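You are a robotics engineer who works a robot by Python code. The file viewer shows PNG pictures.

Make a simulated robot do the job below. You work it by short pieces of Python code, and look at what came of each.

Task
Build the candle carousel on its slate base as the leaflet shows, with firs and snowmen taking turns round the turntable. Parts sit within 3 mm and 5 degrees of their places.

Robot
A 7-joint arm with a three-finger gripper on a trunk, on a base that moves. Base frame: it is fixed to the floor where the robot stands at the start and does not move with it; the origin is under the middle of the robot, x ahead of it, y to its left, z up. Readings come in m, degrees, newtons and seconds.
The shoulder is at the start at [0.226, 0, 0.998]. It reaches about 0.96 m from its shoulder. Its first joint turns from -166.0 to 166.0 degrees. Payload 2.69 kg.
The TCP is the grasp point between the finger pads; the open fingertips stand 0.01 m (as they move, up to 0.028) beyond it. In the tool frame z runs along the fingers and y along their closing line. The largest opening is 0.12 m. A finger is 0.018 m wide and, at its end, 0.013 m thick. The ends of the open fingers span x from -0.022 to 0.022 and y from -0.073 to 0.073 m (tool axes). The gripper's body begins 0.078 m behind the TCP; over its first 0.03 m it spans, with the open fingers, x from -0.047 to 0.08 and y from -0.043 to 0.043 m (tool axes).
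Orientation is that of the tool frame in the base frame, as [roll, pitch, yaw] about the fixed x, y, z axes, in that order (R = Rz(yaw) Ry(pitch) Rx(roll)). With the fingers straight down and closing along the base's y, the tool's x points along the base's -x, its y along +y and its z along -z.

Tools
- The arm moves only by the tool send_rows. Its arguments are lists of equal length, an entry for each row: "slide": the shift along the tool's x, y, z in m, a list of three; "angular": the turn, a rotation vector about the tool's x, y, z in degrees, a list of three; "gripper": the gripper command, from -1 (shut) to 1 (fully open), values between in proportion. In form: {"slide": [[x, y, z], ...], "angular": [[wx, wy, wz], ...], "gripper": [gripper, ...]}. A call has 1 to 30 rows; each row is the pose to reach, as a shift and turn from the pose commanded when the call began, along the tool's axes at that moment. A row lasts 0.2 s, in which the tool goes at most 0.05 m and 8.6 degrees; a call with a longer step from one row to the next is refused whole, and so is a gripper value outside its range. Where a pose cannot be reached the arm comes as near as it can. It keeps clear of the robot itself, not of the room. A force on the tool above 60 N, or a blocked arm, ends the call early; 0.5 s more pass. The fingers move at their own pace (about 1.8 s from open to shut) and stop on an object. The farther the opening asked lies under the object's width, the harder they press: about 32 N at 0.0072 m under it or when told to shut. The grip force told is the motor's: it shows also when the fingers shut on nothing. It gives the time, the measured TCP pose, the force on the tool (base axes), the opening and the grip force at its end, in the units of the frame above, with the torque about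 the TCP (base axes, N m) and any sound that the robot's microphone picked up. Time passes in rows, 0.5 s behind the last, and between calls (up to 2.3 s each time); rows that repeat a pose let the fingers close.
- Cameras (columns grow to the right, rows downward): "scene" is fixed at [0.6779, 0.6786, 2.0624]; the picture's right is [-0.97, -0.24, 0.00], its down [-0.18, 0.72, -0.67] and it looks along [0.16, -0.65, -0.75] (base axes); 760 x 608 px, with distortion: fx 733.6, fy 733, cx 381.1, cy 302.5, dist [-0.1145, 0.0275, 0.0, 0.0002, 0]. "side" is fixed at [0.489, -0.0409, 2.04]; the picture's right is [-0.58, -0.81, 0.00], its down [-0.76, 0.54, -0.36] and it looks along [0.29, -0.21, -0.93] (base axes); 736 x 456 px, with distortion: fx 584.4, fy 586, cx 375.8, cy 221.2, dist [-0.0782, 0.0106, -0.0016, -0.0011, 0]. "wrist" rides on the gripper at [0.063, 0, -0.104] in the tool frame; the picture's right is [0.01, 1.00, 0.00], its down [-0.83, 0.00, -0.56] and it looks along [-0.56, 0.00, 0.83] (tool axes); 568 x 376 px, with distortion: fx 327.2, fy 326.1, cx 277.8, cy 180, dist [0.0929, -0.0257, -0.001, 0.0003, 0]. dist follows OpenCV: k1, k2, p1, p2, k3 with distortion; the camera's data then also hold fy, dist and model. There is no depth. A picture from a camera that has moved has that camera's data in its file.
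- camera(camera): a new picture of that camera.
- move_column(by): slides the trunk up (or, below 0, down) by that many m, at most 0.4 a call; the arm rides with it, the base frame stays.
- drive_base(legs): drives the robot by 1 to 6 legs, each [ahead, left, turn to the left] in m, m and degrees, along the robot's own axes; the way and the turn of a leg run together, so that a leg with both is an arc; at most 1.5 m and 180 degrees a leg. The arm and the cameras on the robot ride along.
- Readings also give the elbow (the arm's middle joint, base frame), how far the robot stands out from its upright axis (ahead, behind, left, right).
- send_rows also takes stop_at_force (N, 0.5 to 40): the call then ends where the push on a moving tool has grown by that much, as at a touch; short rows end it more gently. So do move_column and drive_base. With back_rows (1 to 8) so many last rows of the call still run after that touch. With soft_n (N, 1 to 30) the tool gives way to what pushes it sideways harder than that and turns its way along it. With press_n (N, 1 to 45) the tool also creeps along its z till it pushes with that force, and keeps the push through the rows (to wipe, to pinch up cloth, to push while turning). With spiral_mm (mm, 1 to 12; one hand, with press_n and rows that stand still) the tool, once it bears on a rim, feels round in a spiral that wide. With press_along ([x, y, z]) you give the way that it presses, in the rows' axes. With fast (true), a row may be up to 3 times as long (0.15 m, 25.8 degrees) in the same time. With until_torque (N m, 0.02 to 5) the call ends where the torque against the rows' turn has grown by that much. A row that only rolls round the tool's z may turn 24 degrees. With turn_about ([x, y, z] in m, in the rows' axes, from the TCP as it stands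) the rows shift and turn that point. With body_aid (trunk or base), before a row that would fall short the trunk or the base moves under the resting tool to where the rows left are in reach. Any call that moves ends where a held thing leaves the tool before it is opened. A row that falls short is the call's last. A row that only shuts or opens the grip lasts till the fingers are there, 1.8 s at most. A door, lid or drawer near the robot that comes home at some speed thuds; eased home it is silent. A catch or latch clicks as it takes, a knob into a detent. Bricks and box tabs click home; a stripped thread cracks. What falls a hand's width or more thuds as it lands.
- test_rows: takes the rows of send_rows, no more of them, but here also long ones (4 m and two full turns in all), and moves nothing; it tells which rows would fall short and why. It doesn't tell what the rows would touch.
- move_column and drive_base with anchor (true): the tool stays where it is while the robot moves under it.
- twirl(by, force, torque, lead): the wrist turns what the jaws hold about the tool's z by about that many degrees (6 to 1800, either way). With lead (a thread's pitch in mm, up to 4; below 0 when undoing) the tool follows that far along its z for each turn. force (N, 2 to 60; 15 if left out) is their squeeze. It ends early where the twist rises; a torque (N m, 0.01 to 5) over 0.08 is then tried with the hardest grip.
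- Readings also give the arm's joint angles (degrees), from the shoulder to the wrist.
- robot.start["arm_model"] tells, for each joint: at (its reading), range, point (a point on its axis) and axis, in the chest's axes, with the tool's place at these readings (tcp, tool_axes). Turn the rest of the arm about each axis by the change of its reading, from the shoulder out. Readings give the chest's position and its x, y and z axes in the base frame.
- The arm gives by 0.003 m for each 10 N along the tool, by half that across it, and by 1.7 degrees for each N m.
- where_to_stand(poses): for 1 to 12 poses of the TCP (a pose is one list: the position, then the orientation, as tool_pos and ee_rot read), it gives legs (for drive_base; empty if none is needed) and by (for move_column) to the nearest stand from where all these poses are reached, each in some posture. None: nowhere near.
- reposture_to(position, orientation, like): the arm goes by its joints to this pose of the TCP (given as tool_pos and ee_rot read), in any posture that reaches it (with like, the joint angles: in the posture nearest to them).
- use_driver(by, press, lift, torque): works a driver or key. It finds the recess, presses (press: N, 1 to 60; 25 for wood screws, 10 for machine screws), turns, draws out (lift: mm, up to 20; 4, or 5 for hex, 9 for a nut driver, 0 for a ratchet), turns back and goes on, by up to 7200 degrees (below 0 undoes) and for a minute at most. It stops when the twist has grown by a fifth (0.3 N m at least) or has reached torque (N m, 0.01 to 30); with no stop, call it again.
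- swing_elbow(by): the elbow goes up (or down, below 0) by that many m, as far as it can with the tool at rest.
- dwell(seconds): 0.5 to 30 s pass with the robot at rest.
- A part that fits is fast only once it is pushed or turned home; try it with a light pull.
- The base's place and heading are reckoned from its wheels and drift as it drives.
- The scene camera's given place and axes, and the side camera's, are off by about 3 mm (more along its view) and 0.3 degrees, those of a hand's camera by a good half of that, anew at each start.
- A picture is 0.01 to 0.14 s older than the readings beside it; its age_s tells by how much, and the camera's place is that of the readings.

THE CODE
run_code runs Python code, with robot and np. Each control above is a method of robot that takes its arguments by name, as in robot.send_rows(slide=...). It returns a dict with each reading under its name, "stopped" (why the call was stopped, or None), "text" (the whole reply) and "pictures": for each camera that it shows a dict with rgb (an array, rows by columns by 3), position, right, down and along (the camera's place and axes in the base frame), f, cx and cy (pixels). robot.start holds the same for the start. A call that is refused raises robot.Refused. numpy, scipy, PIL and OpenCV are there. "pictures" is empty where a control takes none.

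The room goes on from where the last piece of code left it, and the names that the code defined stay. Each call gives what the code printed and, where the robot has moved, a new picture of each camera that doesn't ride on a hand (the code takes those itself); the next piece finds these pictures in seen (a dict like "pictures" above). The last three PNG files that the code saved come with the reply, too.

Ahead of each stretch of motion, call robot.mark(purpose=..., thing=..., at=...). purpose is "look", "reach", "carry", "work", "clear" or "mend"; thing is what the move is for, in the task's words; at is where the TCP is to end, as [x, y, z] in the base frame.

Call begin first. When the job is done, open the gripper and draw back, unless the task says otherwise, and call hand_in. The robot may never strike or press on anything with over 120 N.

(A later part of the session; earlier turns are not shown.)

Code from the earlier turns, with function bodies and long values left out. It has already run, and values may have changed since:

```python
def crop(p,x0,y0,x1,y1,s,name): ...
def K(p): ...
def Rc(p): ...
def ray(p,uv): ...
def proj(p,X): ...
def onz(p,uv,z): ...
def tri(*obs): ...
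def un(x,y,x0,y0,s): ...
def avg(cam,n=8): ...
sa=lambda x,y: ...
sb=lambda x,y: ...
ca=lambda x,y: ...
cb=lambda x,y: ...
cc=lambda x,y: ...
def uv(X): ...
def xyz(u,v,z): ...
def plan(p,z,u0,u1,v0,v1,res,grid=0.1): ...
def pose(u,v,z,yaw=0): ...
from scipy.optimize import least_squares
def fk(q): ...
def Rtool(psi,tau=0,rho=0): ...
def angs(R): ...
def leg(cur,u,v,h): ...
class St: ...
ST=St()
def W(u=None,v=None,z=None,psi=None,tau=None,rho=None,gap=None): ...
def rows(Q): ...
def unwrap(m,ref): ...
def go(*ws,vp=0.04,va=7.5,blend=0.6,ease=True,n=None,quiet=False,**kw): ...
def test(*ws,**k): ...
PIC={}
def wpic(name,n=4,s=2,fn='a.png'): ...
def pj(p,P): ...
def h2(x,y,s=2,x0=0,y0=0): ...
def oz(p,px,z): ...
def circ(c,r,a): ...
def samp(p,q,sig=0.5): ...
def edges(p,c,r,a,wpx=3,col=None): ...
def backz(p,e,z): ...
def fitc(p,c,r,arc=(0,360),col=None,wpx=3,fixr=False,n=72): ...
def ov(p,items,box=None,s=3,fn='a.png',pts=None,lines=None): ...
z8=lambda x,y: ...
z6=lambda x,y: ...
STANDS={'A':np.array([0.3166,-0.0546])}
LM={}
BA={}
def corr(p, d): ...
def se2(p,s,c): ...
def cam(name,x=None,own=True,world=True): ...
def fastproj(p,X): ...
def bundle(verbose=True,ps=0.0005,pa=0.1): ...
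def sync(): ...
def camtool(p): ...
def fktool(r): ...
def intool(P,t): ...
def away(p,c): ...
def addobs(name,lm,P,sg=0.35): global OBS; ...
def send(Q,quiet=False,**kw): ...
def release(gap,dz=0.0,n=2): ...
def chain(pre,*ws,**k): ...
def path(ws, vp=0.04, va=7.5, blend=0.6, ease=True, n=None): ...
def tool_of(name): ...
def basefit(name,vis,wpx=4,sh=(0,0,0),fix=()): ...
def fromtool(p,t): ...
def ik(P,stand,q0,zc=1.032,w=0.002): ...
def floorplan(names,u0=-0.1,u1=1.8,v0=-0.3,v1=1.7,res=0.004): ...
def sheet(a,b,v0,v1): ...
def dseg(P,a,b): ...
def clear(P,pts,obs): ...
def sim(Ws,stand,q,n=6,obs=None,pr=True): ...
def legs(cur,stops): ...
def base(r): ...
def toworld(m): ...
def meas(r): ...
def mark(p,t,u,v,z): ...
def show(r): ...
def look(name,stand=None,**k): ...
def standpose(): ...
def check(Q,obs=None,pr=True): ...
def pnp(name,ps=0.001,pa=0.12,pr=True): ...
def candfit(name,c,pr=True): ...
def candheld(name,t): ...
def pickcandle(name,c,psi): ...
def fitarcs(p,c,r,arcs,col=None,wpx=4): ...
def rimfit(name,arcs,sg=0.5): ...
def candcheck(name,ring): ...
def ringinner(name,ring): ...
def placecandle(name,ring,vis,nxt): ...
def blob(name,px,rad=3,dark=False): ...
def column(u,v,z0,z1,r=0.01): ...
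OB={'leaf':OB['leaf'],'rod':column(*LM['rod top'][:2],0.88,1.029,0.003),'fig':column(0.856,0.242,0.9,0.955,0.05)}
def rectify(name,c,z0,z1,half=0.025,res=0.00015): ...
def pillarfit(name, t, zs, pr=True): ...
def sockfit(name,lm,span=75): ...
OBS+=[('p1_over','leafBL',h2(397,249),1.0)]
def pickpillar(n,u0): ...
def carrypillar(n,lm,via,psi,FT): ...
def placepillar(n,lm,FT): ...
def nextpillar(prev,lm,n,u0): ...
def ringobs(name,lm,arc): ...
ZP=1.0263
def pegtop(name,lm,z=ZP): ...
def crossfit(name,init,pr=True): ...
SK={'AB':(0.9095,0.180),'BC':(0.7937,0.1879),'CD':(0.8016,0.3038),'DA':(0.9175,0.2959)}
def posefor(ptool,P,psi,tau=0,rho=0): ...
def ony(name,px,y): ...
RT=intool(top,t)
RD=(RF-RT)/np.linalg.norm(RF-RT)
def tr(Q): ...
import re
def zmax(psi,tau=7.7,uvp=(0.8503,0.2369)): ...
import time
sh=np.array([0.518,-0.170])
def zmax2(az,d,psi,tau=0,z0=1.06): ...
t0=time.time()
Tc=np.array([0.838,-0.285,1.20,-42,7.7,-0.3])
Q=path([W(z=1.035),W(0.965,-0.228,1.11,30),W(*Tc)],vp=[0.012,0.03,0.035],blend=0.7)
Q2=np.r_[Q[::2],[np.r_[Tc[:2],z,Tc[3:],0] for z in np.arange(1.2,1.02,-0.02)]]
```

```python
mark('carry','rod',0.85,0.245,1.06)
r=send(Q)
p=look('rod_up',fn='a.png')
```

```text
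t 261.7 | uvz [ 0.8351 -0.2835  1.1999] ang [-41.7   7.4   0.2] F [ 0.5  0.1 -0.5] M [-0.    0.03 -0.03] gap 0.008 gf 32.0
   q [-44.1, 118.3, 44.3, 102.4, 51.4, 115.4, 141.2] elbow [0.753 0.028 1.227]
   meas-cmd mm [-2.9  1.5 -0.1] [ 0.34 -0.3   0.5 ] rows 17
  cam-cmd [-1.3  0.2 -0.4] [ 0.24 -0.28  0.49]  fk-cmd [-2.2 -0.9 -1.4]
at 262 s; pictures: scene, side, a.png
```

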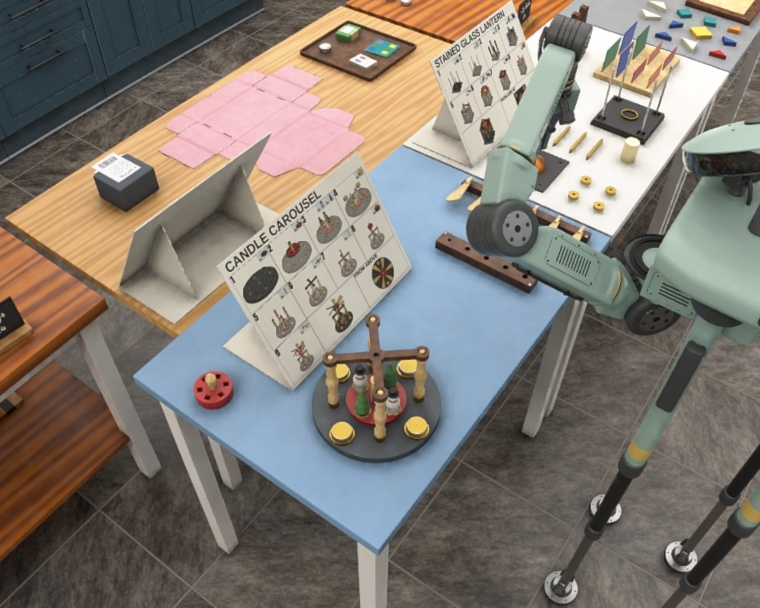

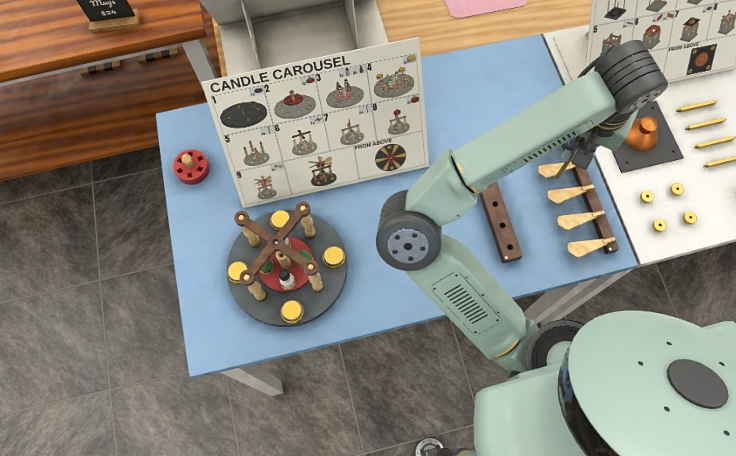

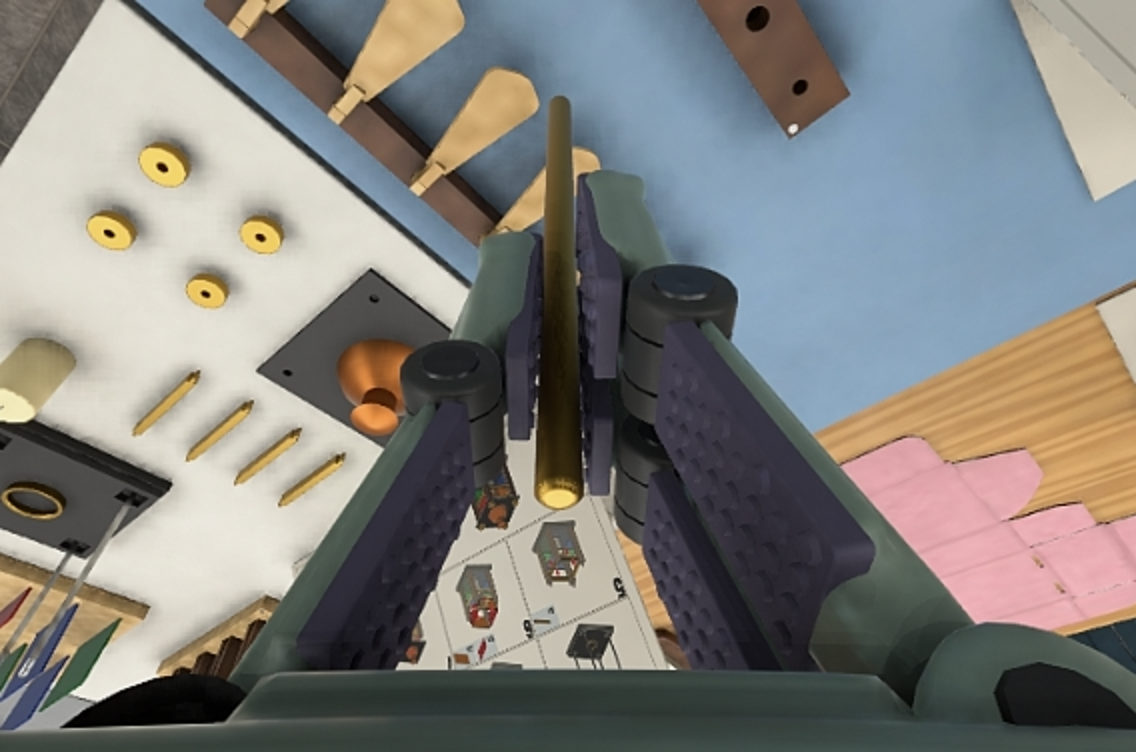

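```python
w=cam('rod_up'); t=tool_of('rod_up')
def rodov(name,L,fn='a.png',box=(250,30,310,90),s=10,extra=[]):
    w=cam(name); t=tool_of(name); P=fromtool(RT+RD*L,t); P2=fromtool(RT+RD*(L-0.002),t)
    ov(w,[(P,0.002),(P2,0.004),(fromtool(RT,t),0.002)]+extra,box=box,s=s,fn=fn); return P
rodov('rod_up',0.1666,'b.png')
ax=fromtool(RT+RD*0.1666,t); print(ax.round(4), standpose())
d=np.array([0.8555,0.2421])-ax[:2]; h=np.radians(standpose()[2]); lg=[d[0]*np.cos(h)+d[1]*np.sin(h),-d[0]*np.sin(h)+d[1]*np.cos(h),0]; print(lg)
if ax[2]>1.05:
    mark('carry','rod',0.85,0.245,1.06)
    b0=base(ST.r); sp0=standpose()
    r=robot.drive_base(legs=[[float(x) for x in lg]]); ST.r=r; print(r['text'])
    b1=base(r); print(b0,b1)
    # carry the V correction over to the new stand as a first guess
    m=toworld(np.r_[b1[:2],0,b1[2]]); STANDS['L']=b1[:2].copy(); BA['sL']=np.array([m[0]-b1[0],m[1]-b1[1],BA['sV'][2],0]); ST.stand='L'
    ST.cmd=unwrap(meas(r),ST.cmd); print(ST.cmd.round(4))
    p=look('L0',fn='a.png')
```

```text
[ 0.8428 -0.2881  1.0631] (np.float64(0.29161296191653524), np.float64(-0.17095257344032042), np.float64(0.14402220446926206))
[np.float64(0.014031899935670698), np.float64(0.5301225258014158), 0]
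clock: 266.5
tool_pos: [0.8912, -0.0578, 1.1996]
ee_rot: [179.7, 7.4, 118.6]
contact_force: [-0.2, 0.2, -0.8]
moment: [-0.01, 0.02, 0.0]
finger_gap: 0.008
grip_force: 31.4
joint angles: [-44.1, 118.3, 44.3, 102.4, 51.4, 115.3, 141.2]
elbow: [0.9186, 0.2631, 1.2249]
trunk travel left (down, up): [-0.61, 0.003]
robot x, y, heading: [0.4153, 0.2321, -19.8]
stands out: [0.584, 0.306, 0.306, 0.306]
chest position: [0.5349, 0.1908, 1.0333]
chest axes: [[0.9428, -0.3335, 0.0001], [0.3335, 0.9428, 0.0001], [-0.0002, -0.0001, 1.0]]
[ 0.303  -0.1718  1.8   ] [0.3001 0.3692 1.9   ]
[  0.8507   0.2607   1.1996 -41.356    7.4      0.3   ]
  cam-cmd [ 0.4 -0.9 -0.5] [ 0.04 -0.03 -0.09]  fk-cmd [ 0.6 -0.9 -0.8]
at 266 s; pictures: scene, side, b.png, a.png
```

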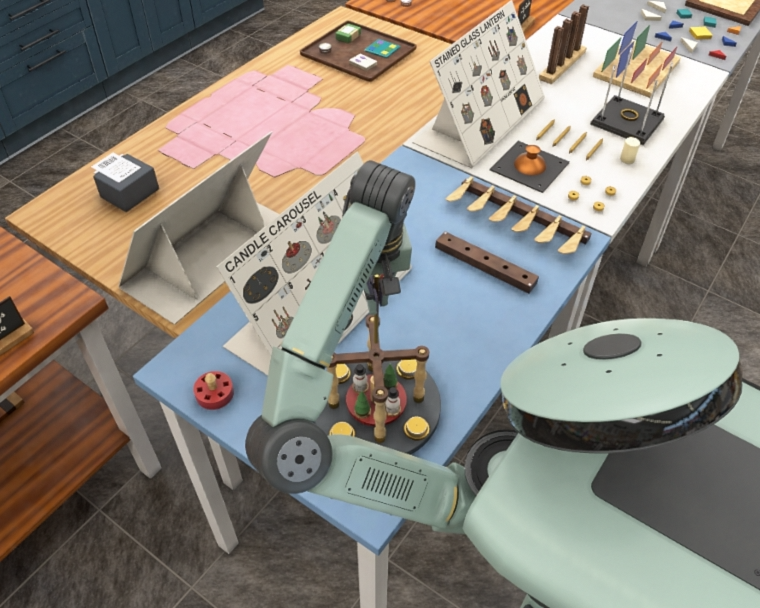

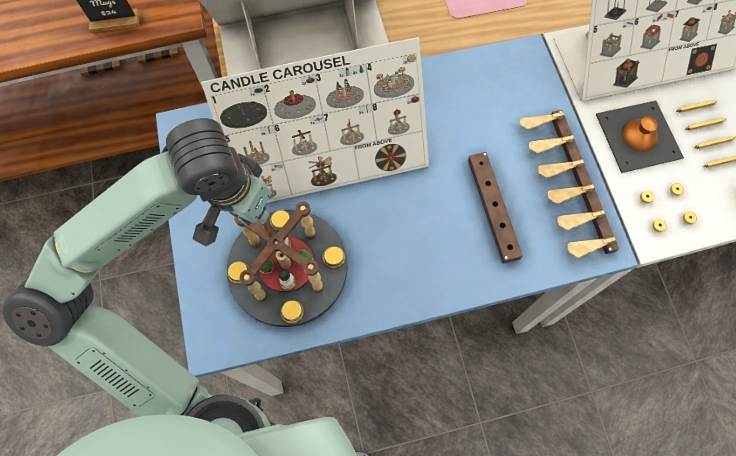

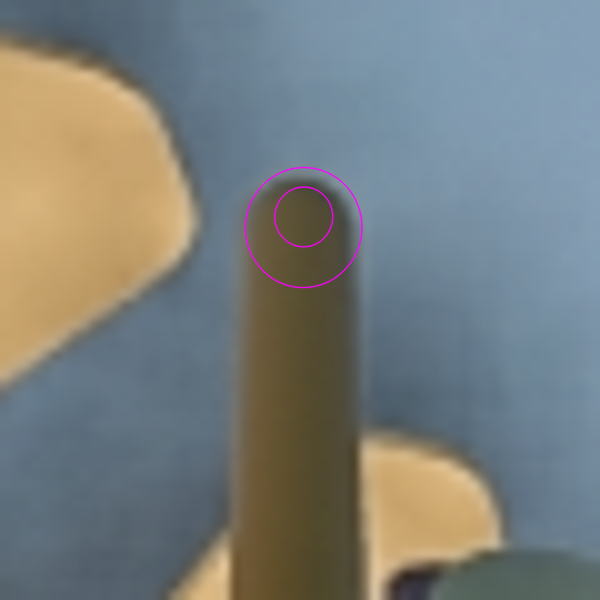

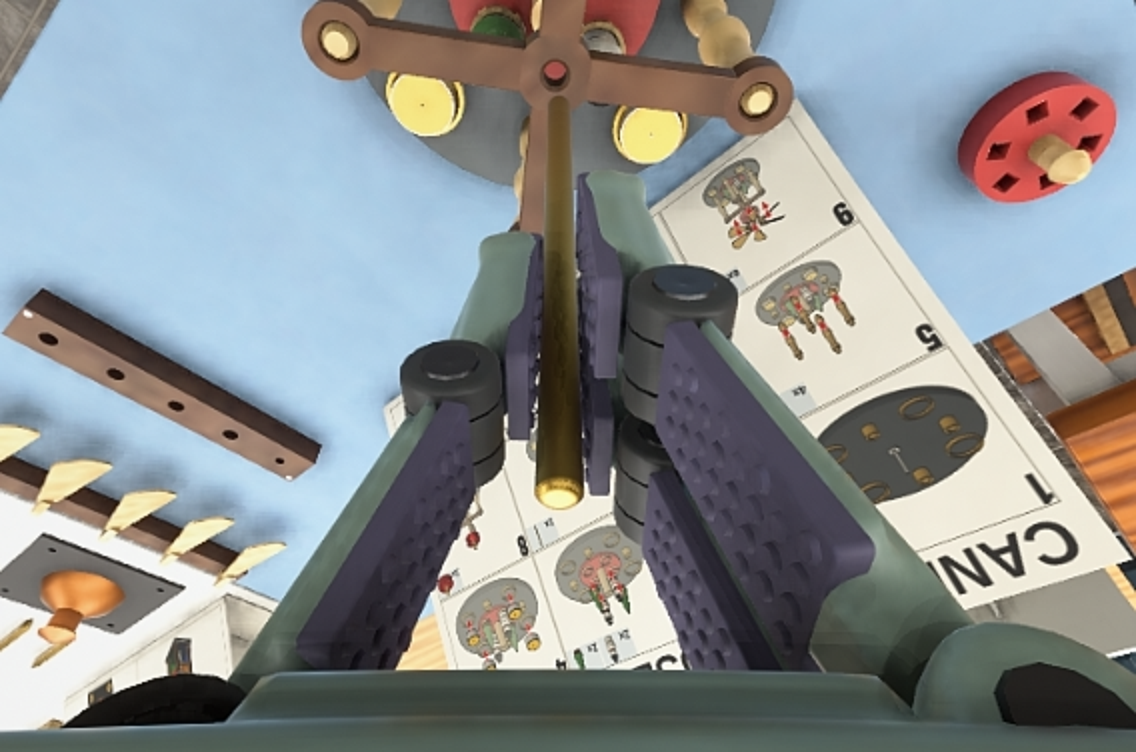

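```python
for k,v in SK.items(): LM['peg'+k]=np.array([*v,ZP])
def standfit(s,pics,pr=True):
    ob=[o for o in OBS if o[0] in pics]
    def f(x):
        b=dict(BA); b['s'+s]=np.r_[x,0]
        for n in pics: b['c'+n]=np.zeros(6)
        return np.concatenate([(fastproj(cam(o[0],b),np.array([LM[o[1]]]))[0]-o[2])/o[3] for o in ob])
    r=least_squares(f,BA['s'+s][:3],loss='soft_l1',f_scale=2,x_scale=[.001,.001,.001]); old=BA['s'+s].copy(); BA['s'+s]=np.r_[r.x,0]
    if pr: print('stand',s,'change mm',((r.x-old[:3])[:2]*1000).round(1),'deg %.2f'%np.degrees(r.x[2]-old[2]),[(o[1],(r.fun[2*i:2*i+2]*o[3]).round(1).tolist()) for i,o in enumerate(ob)])
def setobs(name,lm,px,sg=0.4):
    global OBS
    OBS=[o for o in OBS if not(o[0]==name and o[1]==lm)]+[(name,lm,tuple(px),sg)]
setobs('L0','rackdot',blob('L0',h2(28,313),2)); setobs('L0','rackdot2',blob('L0',h2(289,478),2))
setobs('L0','pegBC',h2(339,42),0.8); setobs('L0','pegDA',h2(759,101),0.8)
standfit('L',['L0'])
w=cam('L0')
for k in ('pegBC','pegDA'):
    o=fitc(w,LM[k],0.0043,wpx=3,fixr=True,col=(-1,-1,-1)); print(k,((o[0]-LM[k])*1000).round(1),round(o[2],2)); addobs('L0',k,o[0],0.4)
standfit('L',['L0']); t=pnp('L0'); w=cam('L0')
o=fitc(w,[0.8555,0.242,1.024],0.006,wpx=2,fixr=True); print('centre',o[0].round(4),o[2])
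it=[(LM['peg'+k],0.0043) for k in SK]+[((*SK[k],1.024),0.0134) for k in SK]+[((0.8555,0.242,1.024),0.006),((0.8555,0.242,1.024),0.0046),((0.8555,0.242,1.012),0.0046)]+[(LM['ring'+k],0.0233) for k in 'ABCD']
ov(w,it,box=(140,0,410,110),s=4,fn='a.png')
print('tip',fromtool(RT+RD*0.166,t).round(4),'top',fromtool(RT,t).round(4),standpose())
```

```text
stand L change mm [-2.3 -9.5] deg -0.25 [('rackdot', [-0.2, 0.2]), ('rackdot2', [0.3, -1.7]), ('pegBC', [-0.8, 0.4]), ('pegDA', [0.8, 0.4])]
pegBC [-0.1 -0.8  0. ] 0.12
pegDA [-0.3 -0.6  0. ] 0.12
stand L change mm [0.3 1.2] deg -0.05 [('rackdot', [-0.2, 0.6]), ('rackdot2', [0.2, -1.5]), ('pegBC', [0.0, -0.1]), ('pegDA', [-0.0, 0.2])]
  pnp [0.1 0.3 0.2] [-0.07  0.02  0.03] rms 0.52 tool [  0.8487   0.2486   1.1991 -41.6077   7.2994   0.1816]
centre [0.8566 0.2412 1.024 ] 0.45079373482712676
tip [0.8546 0.2455 1.0632] top [0.8548 0.2428 1.2292] (np.float64(0.3022205818194306), np.float64(0.36166833940986914), np.float64(-0.06068184421712264))
at 266 s; pictures: a.png
```

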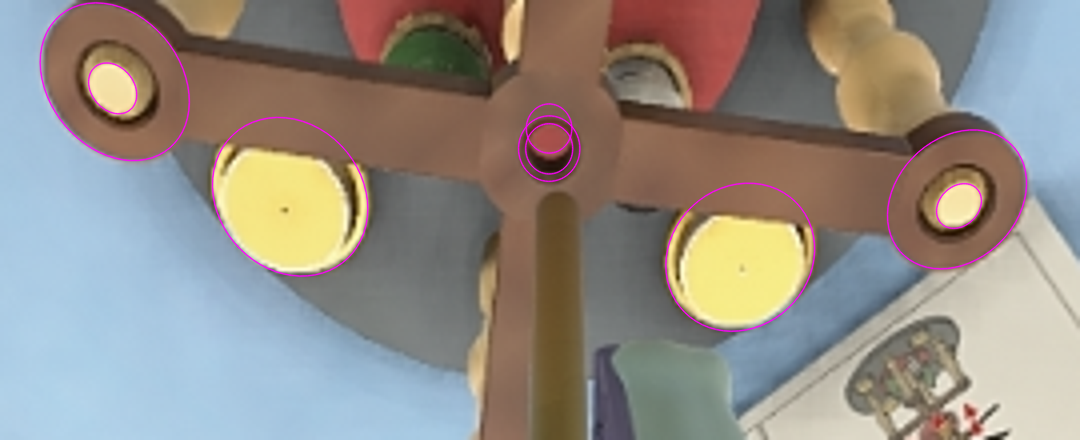

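```python
def plumb(D,psi):
    s=least_squares(lambda x:(Rtool(psi,*x)@D)[:2],[0,0]); return s.x
ta,ro=plumb(RD,-42); print(ta,ro)
CC=np.array([0.8556,0.2419]); TIP=RT+RD*0.166
Th=posefor(TIP,[*CC,1.031],-42,ta,ro); print(Th.round(4))
ST.cmd=t.copy()
go(W(*Th[:2],Th[2]+0.012,*Th[3:]),W(*Th[:3]),vp=0.008)
p=look('rod_hov',fn='b.png')
def pegcal(name,keys):
    for it in range(2):
        w=cam(name)
        for k in keys:
            o=fitc(w,LM[k],0.0043,wpx=3,fixr=True,col=(-1,-1,-1)); addobs(name,k,o[0],0.4)
            if it==0: print('  ',k,((o[0]-LM[k])*1000).round(1),round(o[2],2),end='')
        t=pnp(name,pr=it==1)
    return t
t=pegcal('rod_hov',['pegBC','pegDA'])
P=rodov('rod_hov',0.166,'a.png',box=(250,20,310,80),extra=[((*CC,1.024),0.006),((*CC,1.024),0.0046)]); print('tip',P.round(4),'top',fromtool(RT,t).round(4))
```

```text
8.003947281795707 -0.4770919863506309
[  0.8496   0.2472   1.1668 -42.       8.0039  -0.4771]
t 268.0 | uvz [0.8493 0.2478 1.1656] ang [-42.1   8.3  -0.5] F [ 0.2  0.1 -1.7] M [-0.03 -0.    0.  ] gap 0.008 gf 32.1
   q [-44.9, 114.3, 45.2, 108.2, 53.1, 112.2, 140.0] elbow [0.769 0.572 1.201]
   meas-cmd mm [-0.2  0.5 -1.2] [-0.06  0.3  -0.02] rows 6
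  cam-cmd [-0.5  1.2 -0.5] [-0.12  0.32 -0.12]  fk-cmd [-0.7 -0.1 -1.5]
   pegBC [0.  0.7 0. ] 0.19   pegDA [-0.   0.7  0. ] 0.1  pnp [-0.4  0.3  0.1] [0.02 0.02 0.01] rms 0.02 tool [  0.849    0.2479   1.1664 -42.1213   8.3415  -0.6225]
tip [0.8554 0.2417 1.0307] top [0.855  0.2427 1.1967]
at 268 s; pictures: scene, side, b.png, a.png
```

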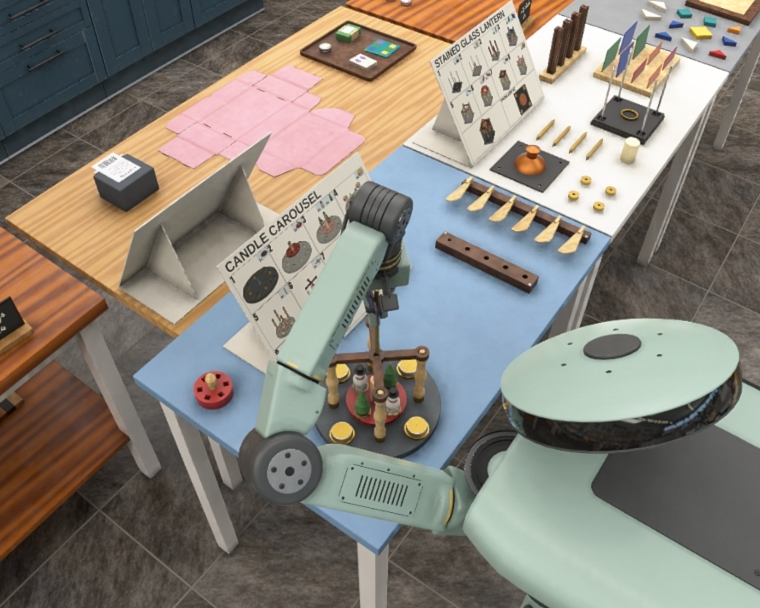

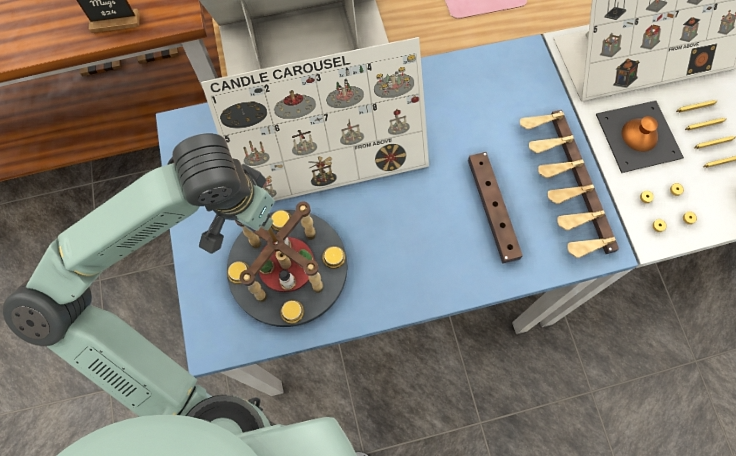

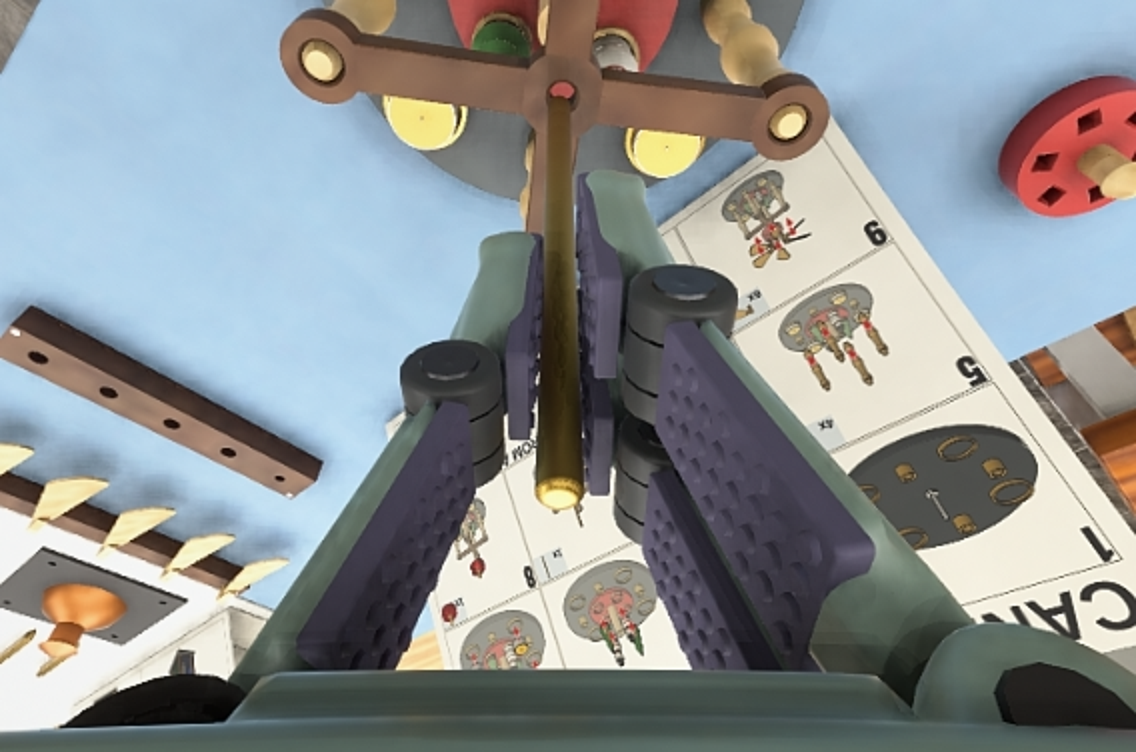

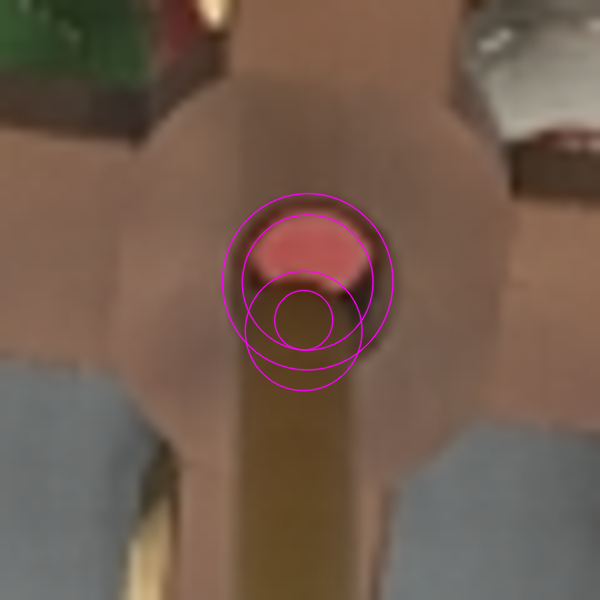

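```python
ST.cmd=t.copy()
CC2=CC+0.0006*np.array([np.cos(np.radians(48)),np.sin(np.radians(48))])
T1=posefor(TIP,[*CC2,1.024],-42,ta,ro); T2=posefor(TIP,[*CC2,0.9195],-42,ta,ro)
mark('carry','rod',*T2[:3])
r=go(W(*T1),W(*T2),vp=[0.003,0.005],blend=0.3,stop_at_force=6)
p=look('rod_down',fn='a.png'); t=tool_of('rod_down'); print('tip',fromtool(TIP,t).round(4),'top',fromtool(RT,t).round(4))
```

```text
t 273.4 | uvz [0.8505 0.2489 1.0654] ang [-42.    7.9  -0.3] F [ 1.4 -0.5  0.4] M [-0.02 -0.07  0.  ] gap 0.008 gf 31.9
   q [-47.6, 105.4, 52.4, 122.4, 60.1, 104.7, 137.2] elbow [0.78  0.598 1.15 ]
   >> stopped in row 24: the force on the tool changed by as much 
   meas-cmd mm [0.6 1.2 0. ] [ 0.04 -0.1   0.18] rows 25
  cam-cmd [ 0.2  2.  -0.2] [-0.07 -0.13  0.01]  fk-cmd [ 0.9  1.1 -1.5]
tip [0.8559 0.2445 0.9293] top [0.8562 0.2443 1.0953]
at 273 s; pictures: scene, side, a.png
```

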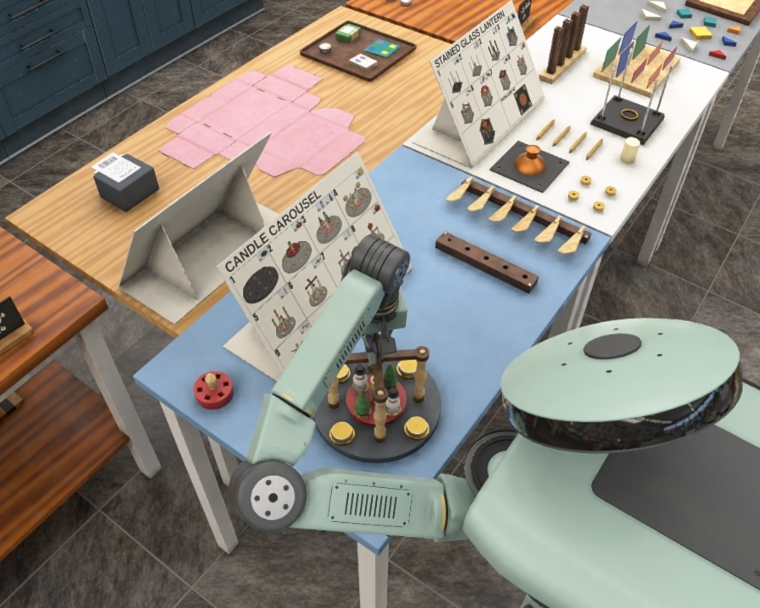

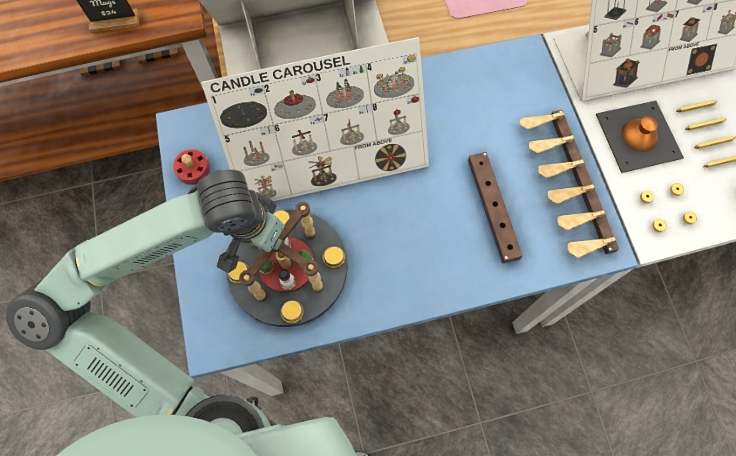

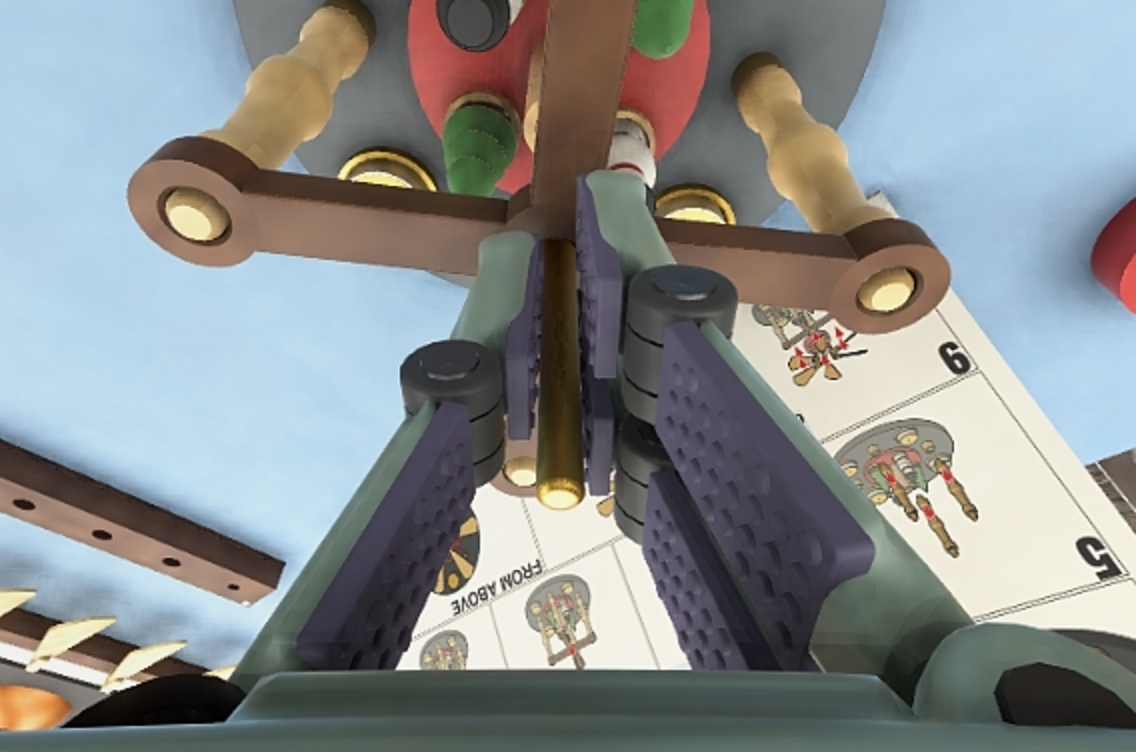

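```python
t=pegcal('rod_down',['pegBC','pegDA']); w=cam('rod_down')
print('tip',fromtool(TIP,t).round(4),'top',fromtool(RT,t).round(4))
it=[(LM['peg'+k],0.0043) for k in SK]+[((*SK[k],1.024),0.0134) for k in SK]+[(LM['ring'+k],0.0233) for k in 'ABCD']+[(LM['sock'+k],0.0105) for k in SK]+[(fromtool(RT,t),0.002)]
ov(w,it,box=(50,0,490,270),s=2.6,fn='a.png')
```

```text
pegBC [0.5 0.6 0. ] 0.07   pegDA [0.7 1.2 0. ] 0.11  pnp [-0.9  0.   0.6] [ 0.01  0.05 -0.05] rms 0.08 tool [  0.8497   0.2486   1.0647 -42.142    7.8865  -0.4776]
tip [0.8555 0.2434 0.9289] top [0.8558 0.2432 1.0949]
at 273 s; pictures: a.png
```

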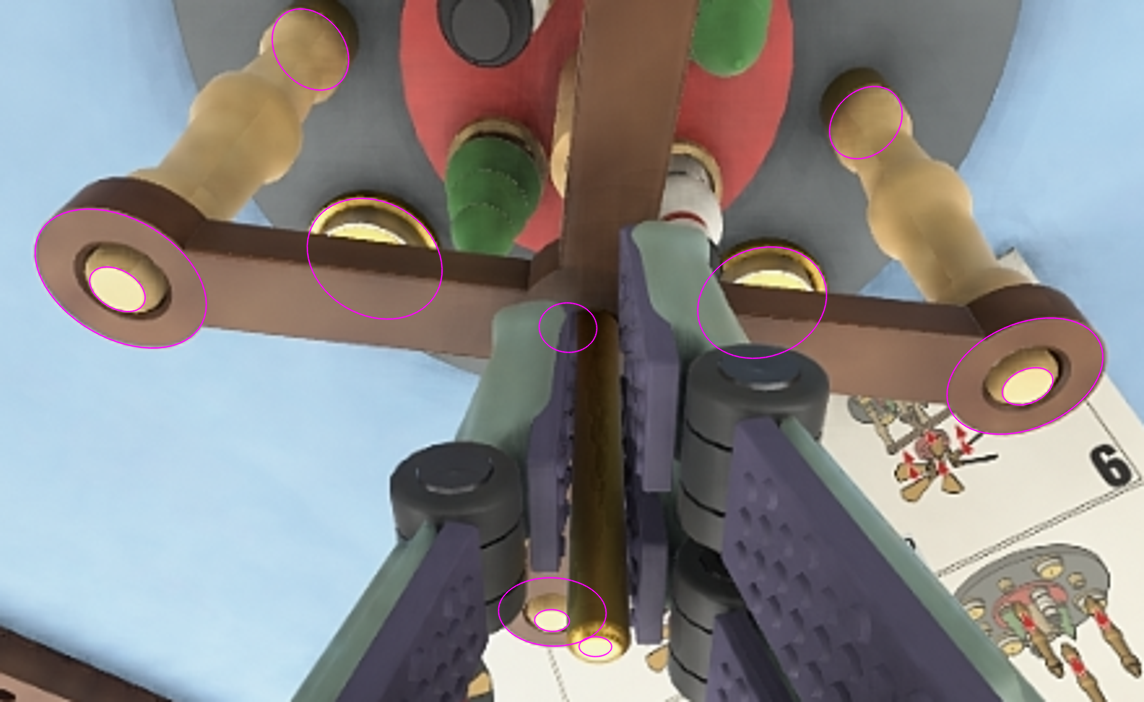

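```python
print({k:LM[k].round(4) for k in('p1','p2','p3','p4')})
ST.cmd=t.copy()
mark('work','rod',t[0],t[1]-0.001,t[2]-0.002)
r=go(W(t[0],t[1]-0.0012,t[2]-0.001),W(z=t[2]-0.008),vp=0.0015,blend=0,ease=False,stop_at_force=13)
p=look('rod_press',fn='a.png'); t=pegcal('rod_press',['pegBC','pegDA']); print('tip',fromtool(TIP,t).round(4),'top',fromtool(RT,t).round(4))
ov(cam('rod_press'),[(fromtool(RT,t),0.002),(fromtool(RT+RD*0.002,t),0.004)],box=(250,220,310,270),s=10,fn='b.png')
```

```text
{'p1': array([ 0.932 , -0.2168,  1.0164]), 'p2': array([ 0.8826, -0.2179,  1.0164]), 'p3': array([ 0.8328, -0.2182,  1.0164]), 'p4': array([ 0.7828, -0.2186,  1.0164])}
t 275.1 | uvz [0.8509 0.248  1.0638] ang [-42.2   7.8  -0.4] F [-1.1  0.3  1. ] M [0.02 0.01 0.01] gap 0.008 gf 31.7
   q [-49.6, 108.4, 54.0, 122.3, 58.7, 101.4, 139.0] elbow [0.768 0.601 1.17 ]
   >> stopped in row 6: the force on the tool changed by as much a
   meas-cmd mm [ 1.2  0.2 -0.3] [-0.02 -0.09  0.08] rows 6
  cam-cmd [ 2.  -1.4  0.5] [ 0.01 -0.18  0.08]  fk-cmd [ 1.4 -0.1  0.6]
   pegBC [ 1.5 -0.4  0. ] 0.07   pegDA [ 1.3 -0.3  0. ] 0.07  pnp [-0.6 -0.9 -0.8] [-0.03  0.03 -0.02] rms 0.05 tool [  0.8503   0.2467   1.0646 -42.171    7.6683  -0.4091]
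tip [0.8559 0.242  0.9288] top [0.8565 0.2412 1.0948]
at 275 s; pictures: scene, side, a.png, b.png
```

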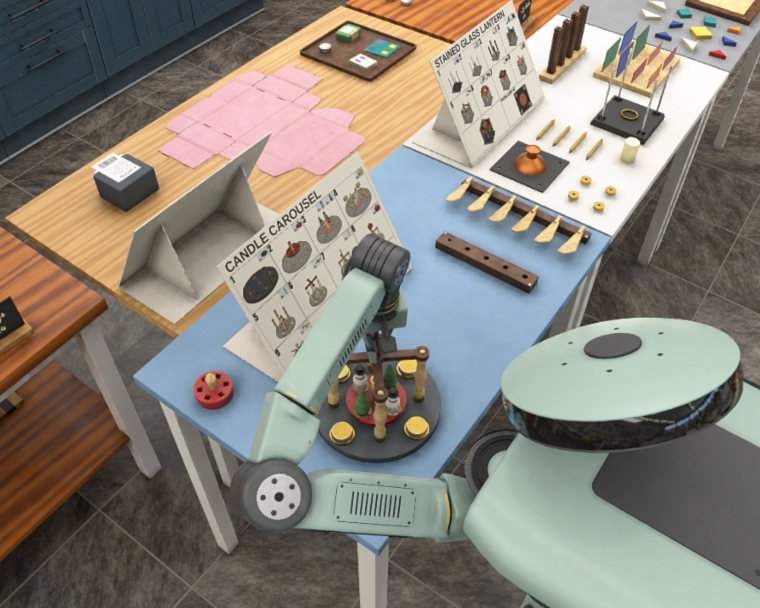

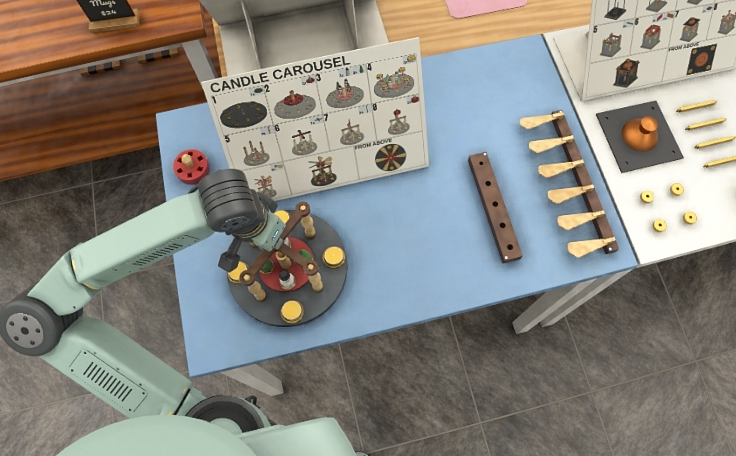

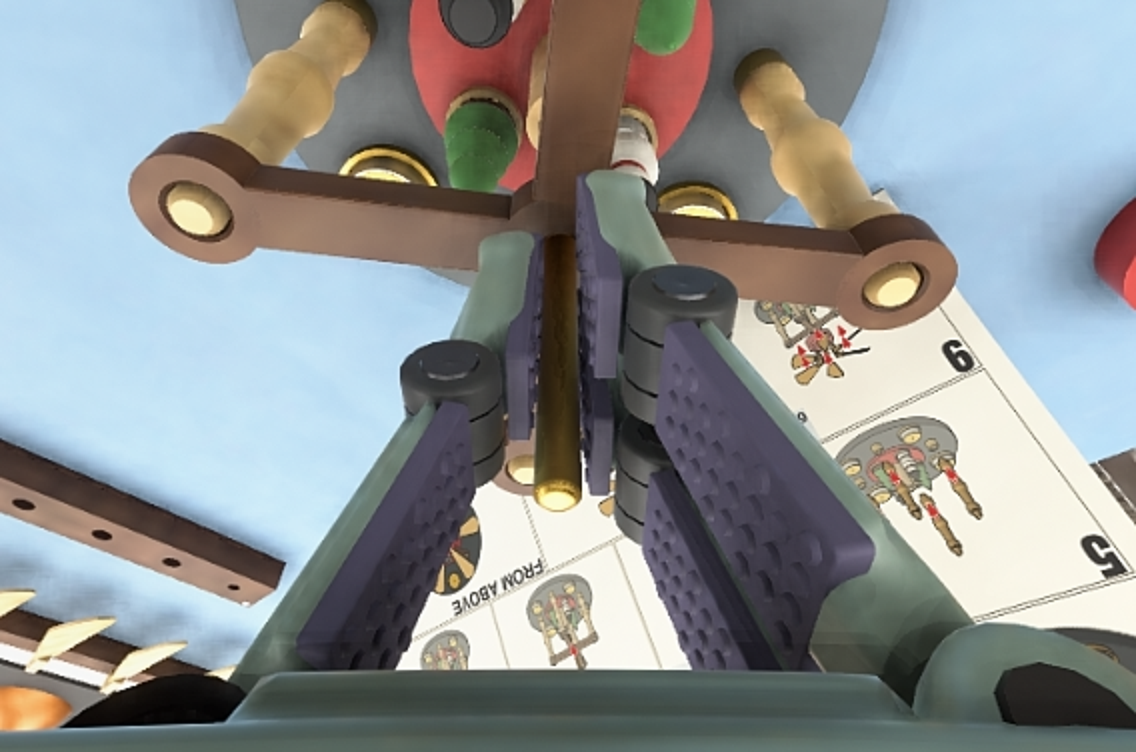

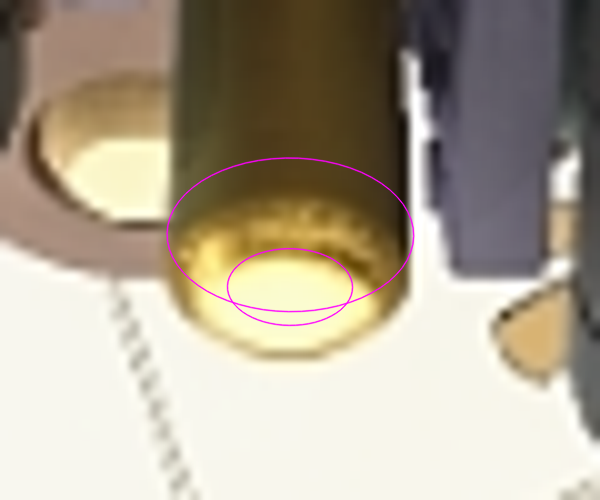

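```python
print([k for k in LM if 'hub' in k],{k:LM[k].round(4) for k in LM if 'hub' in k})
crop(PIC['L0'],470,25,568,110,9,'a.png'); crop(PIC['rod_hov'],490,28,568,115,9,'b.png')
for nme in PIC:
    if nme in('S','D'): continue
    w=cam(nme); P=np.array([[1.132,0.408,0.882]]); d=(xyz(*P[0])-np.array(w['position']))@np.array(w['along']); q=pj(w,P)[0]
    if d>0.05 and (q>0).all() and (q<[568,335]).all(): print(nme,q.round(0),round(d,2),end='; ')
```

```text
['hubknob'] {'hubknob': array([1.132 , 0.4077, 0.9154])}
tt_over [139. 322.] 0.38; f1_pre [428.  90.] 0.22; f1_at [499. 149.] 0.15; f1_grip [499. 149.] 0.15; sn2_over [548. 322.] 0.28; sn2_after [502. 267.] 0.33; c4_over [548. 325.] 0.24; c4_after [511. 280.] 0.28; c1_pre [27. 32.] 0.15; c1_down [477. 106.] 0.1; c2_pre [476. 261.] 0.24; c2_at [514. 333.] 0.2; c2_grip [514. 334.] 0.2; p1_over [158. 252.] 0.36; p1_down [150. 270.] 0.34; p1_pull [151. 270.] 0.35; p1_pull2 [153. 268.] 0.35; p1_down2 [152. 271.] 0.34; p1_after [168. 228.] 0.4; p2_over [ 23. 261.] 0.37; p2_down [  7. 278.] 0.35; p2_after [ 47. 233.] 0.4; p3_over [216. 311.] 0.42; p3_down [212. 329.] 0.4; p3_after [220. 285.] 0.46; p4_after [190. 317.] 0.5; cr_hov [238. 316.] 0.47; cr_set [237. 331.] 0.46; rod_pre [483. 327.] 0.62; L0 [520.  75.] 0.43; rod_hov [546.  80.] 0.4;
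at 275 s; pictures: a.png, b.png
```

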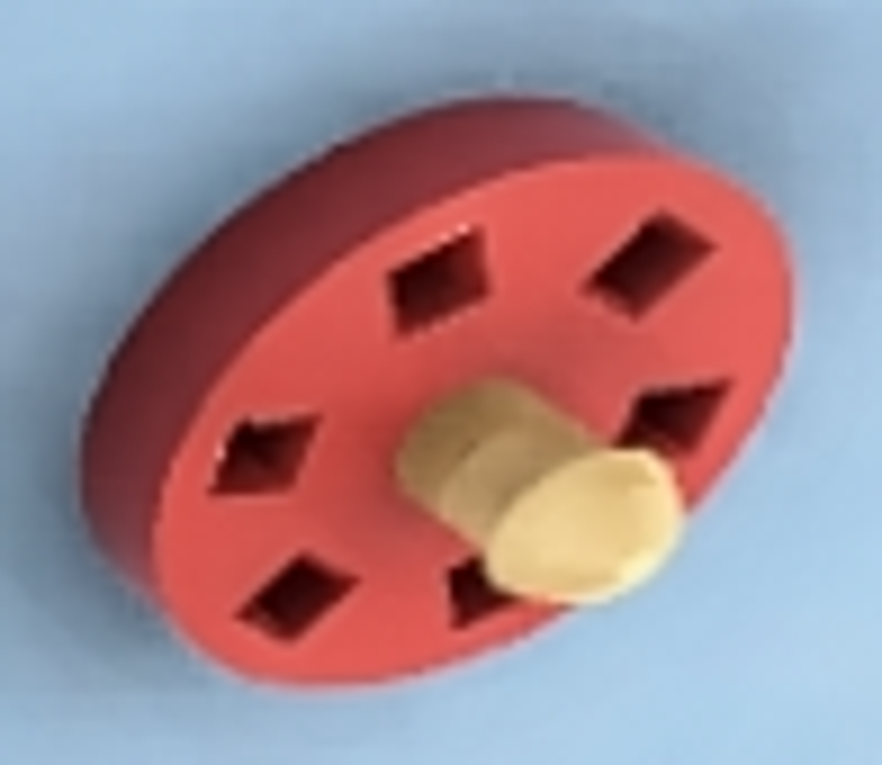

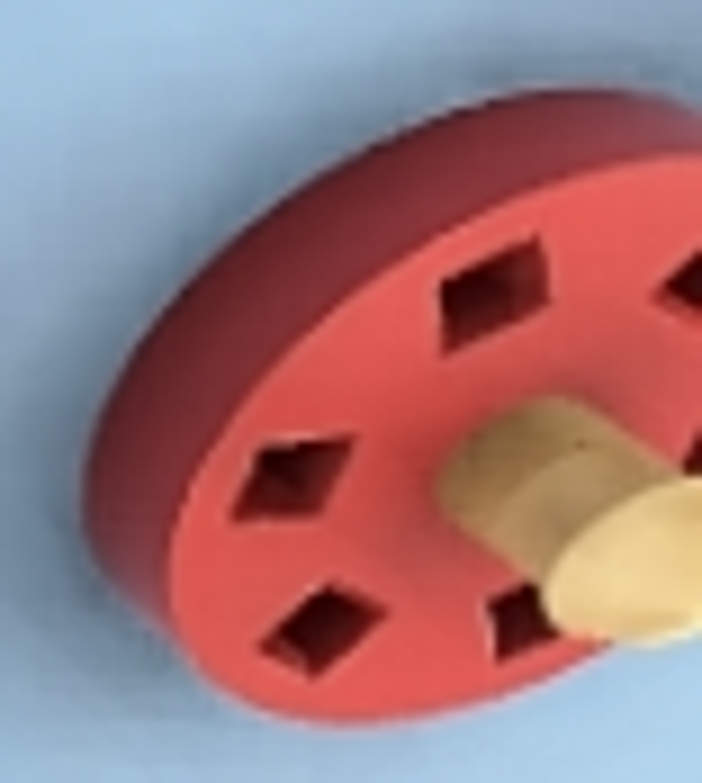

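```python
crop(PIC['f1_at'],390,50,568,270,4.5,'a.png'); crop(PIC['f1_pre'],350,20,510,180,6,'b.png'); crop(PIC['c2_pre'],400,190,568,340,6,'c.png')
```

```text
at 275 s; pictures: a.png, b.png, c.png
```

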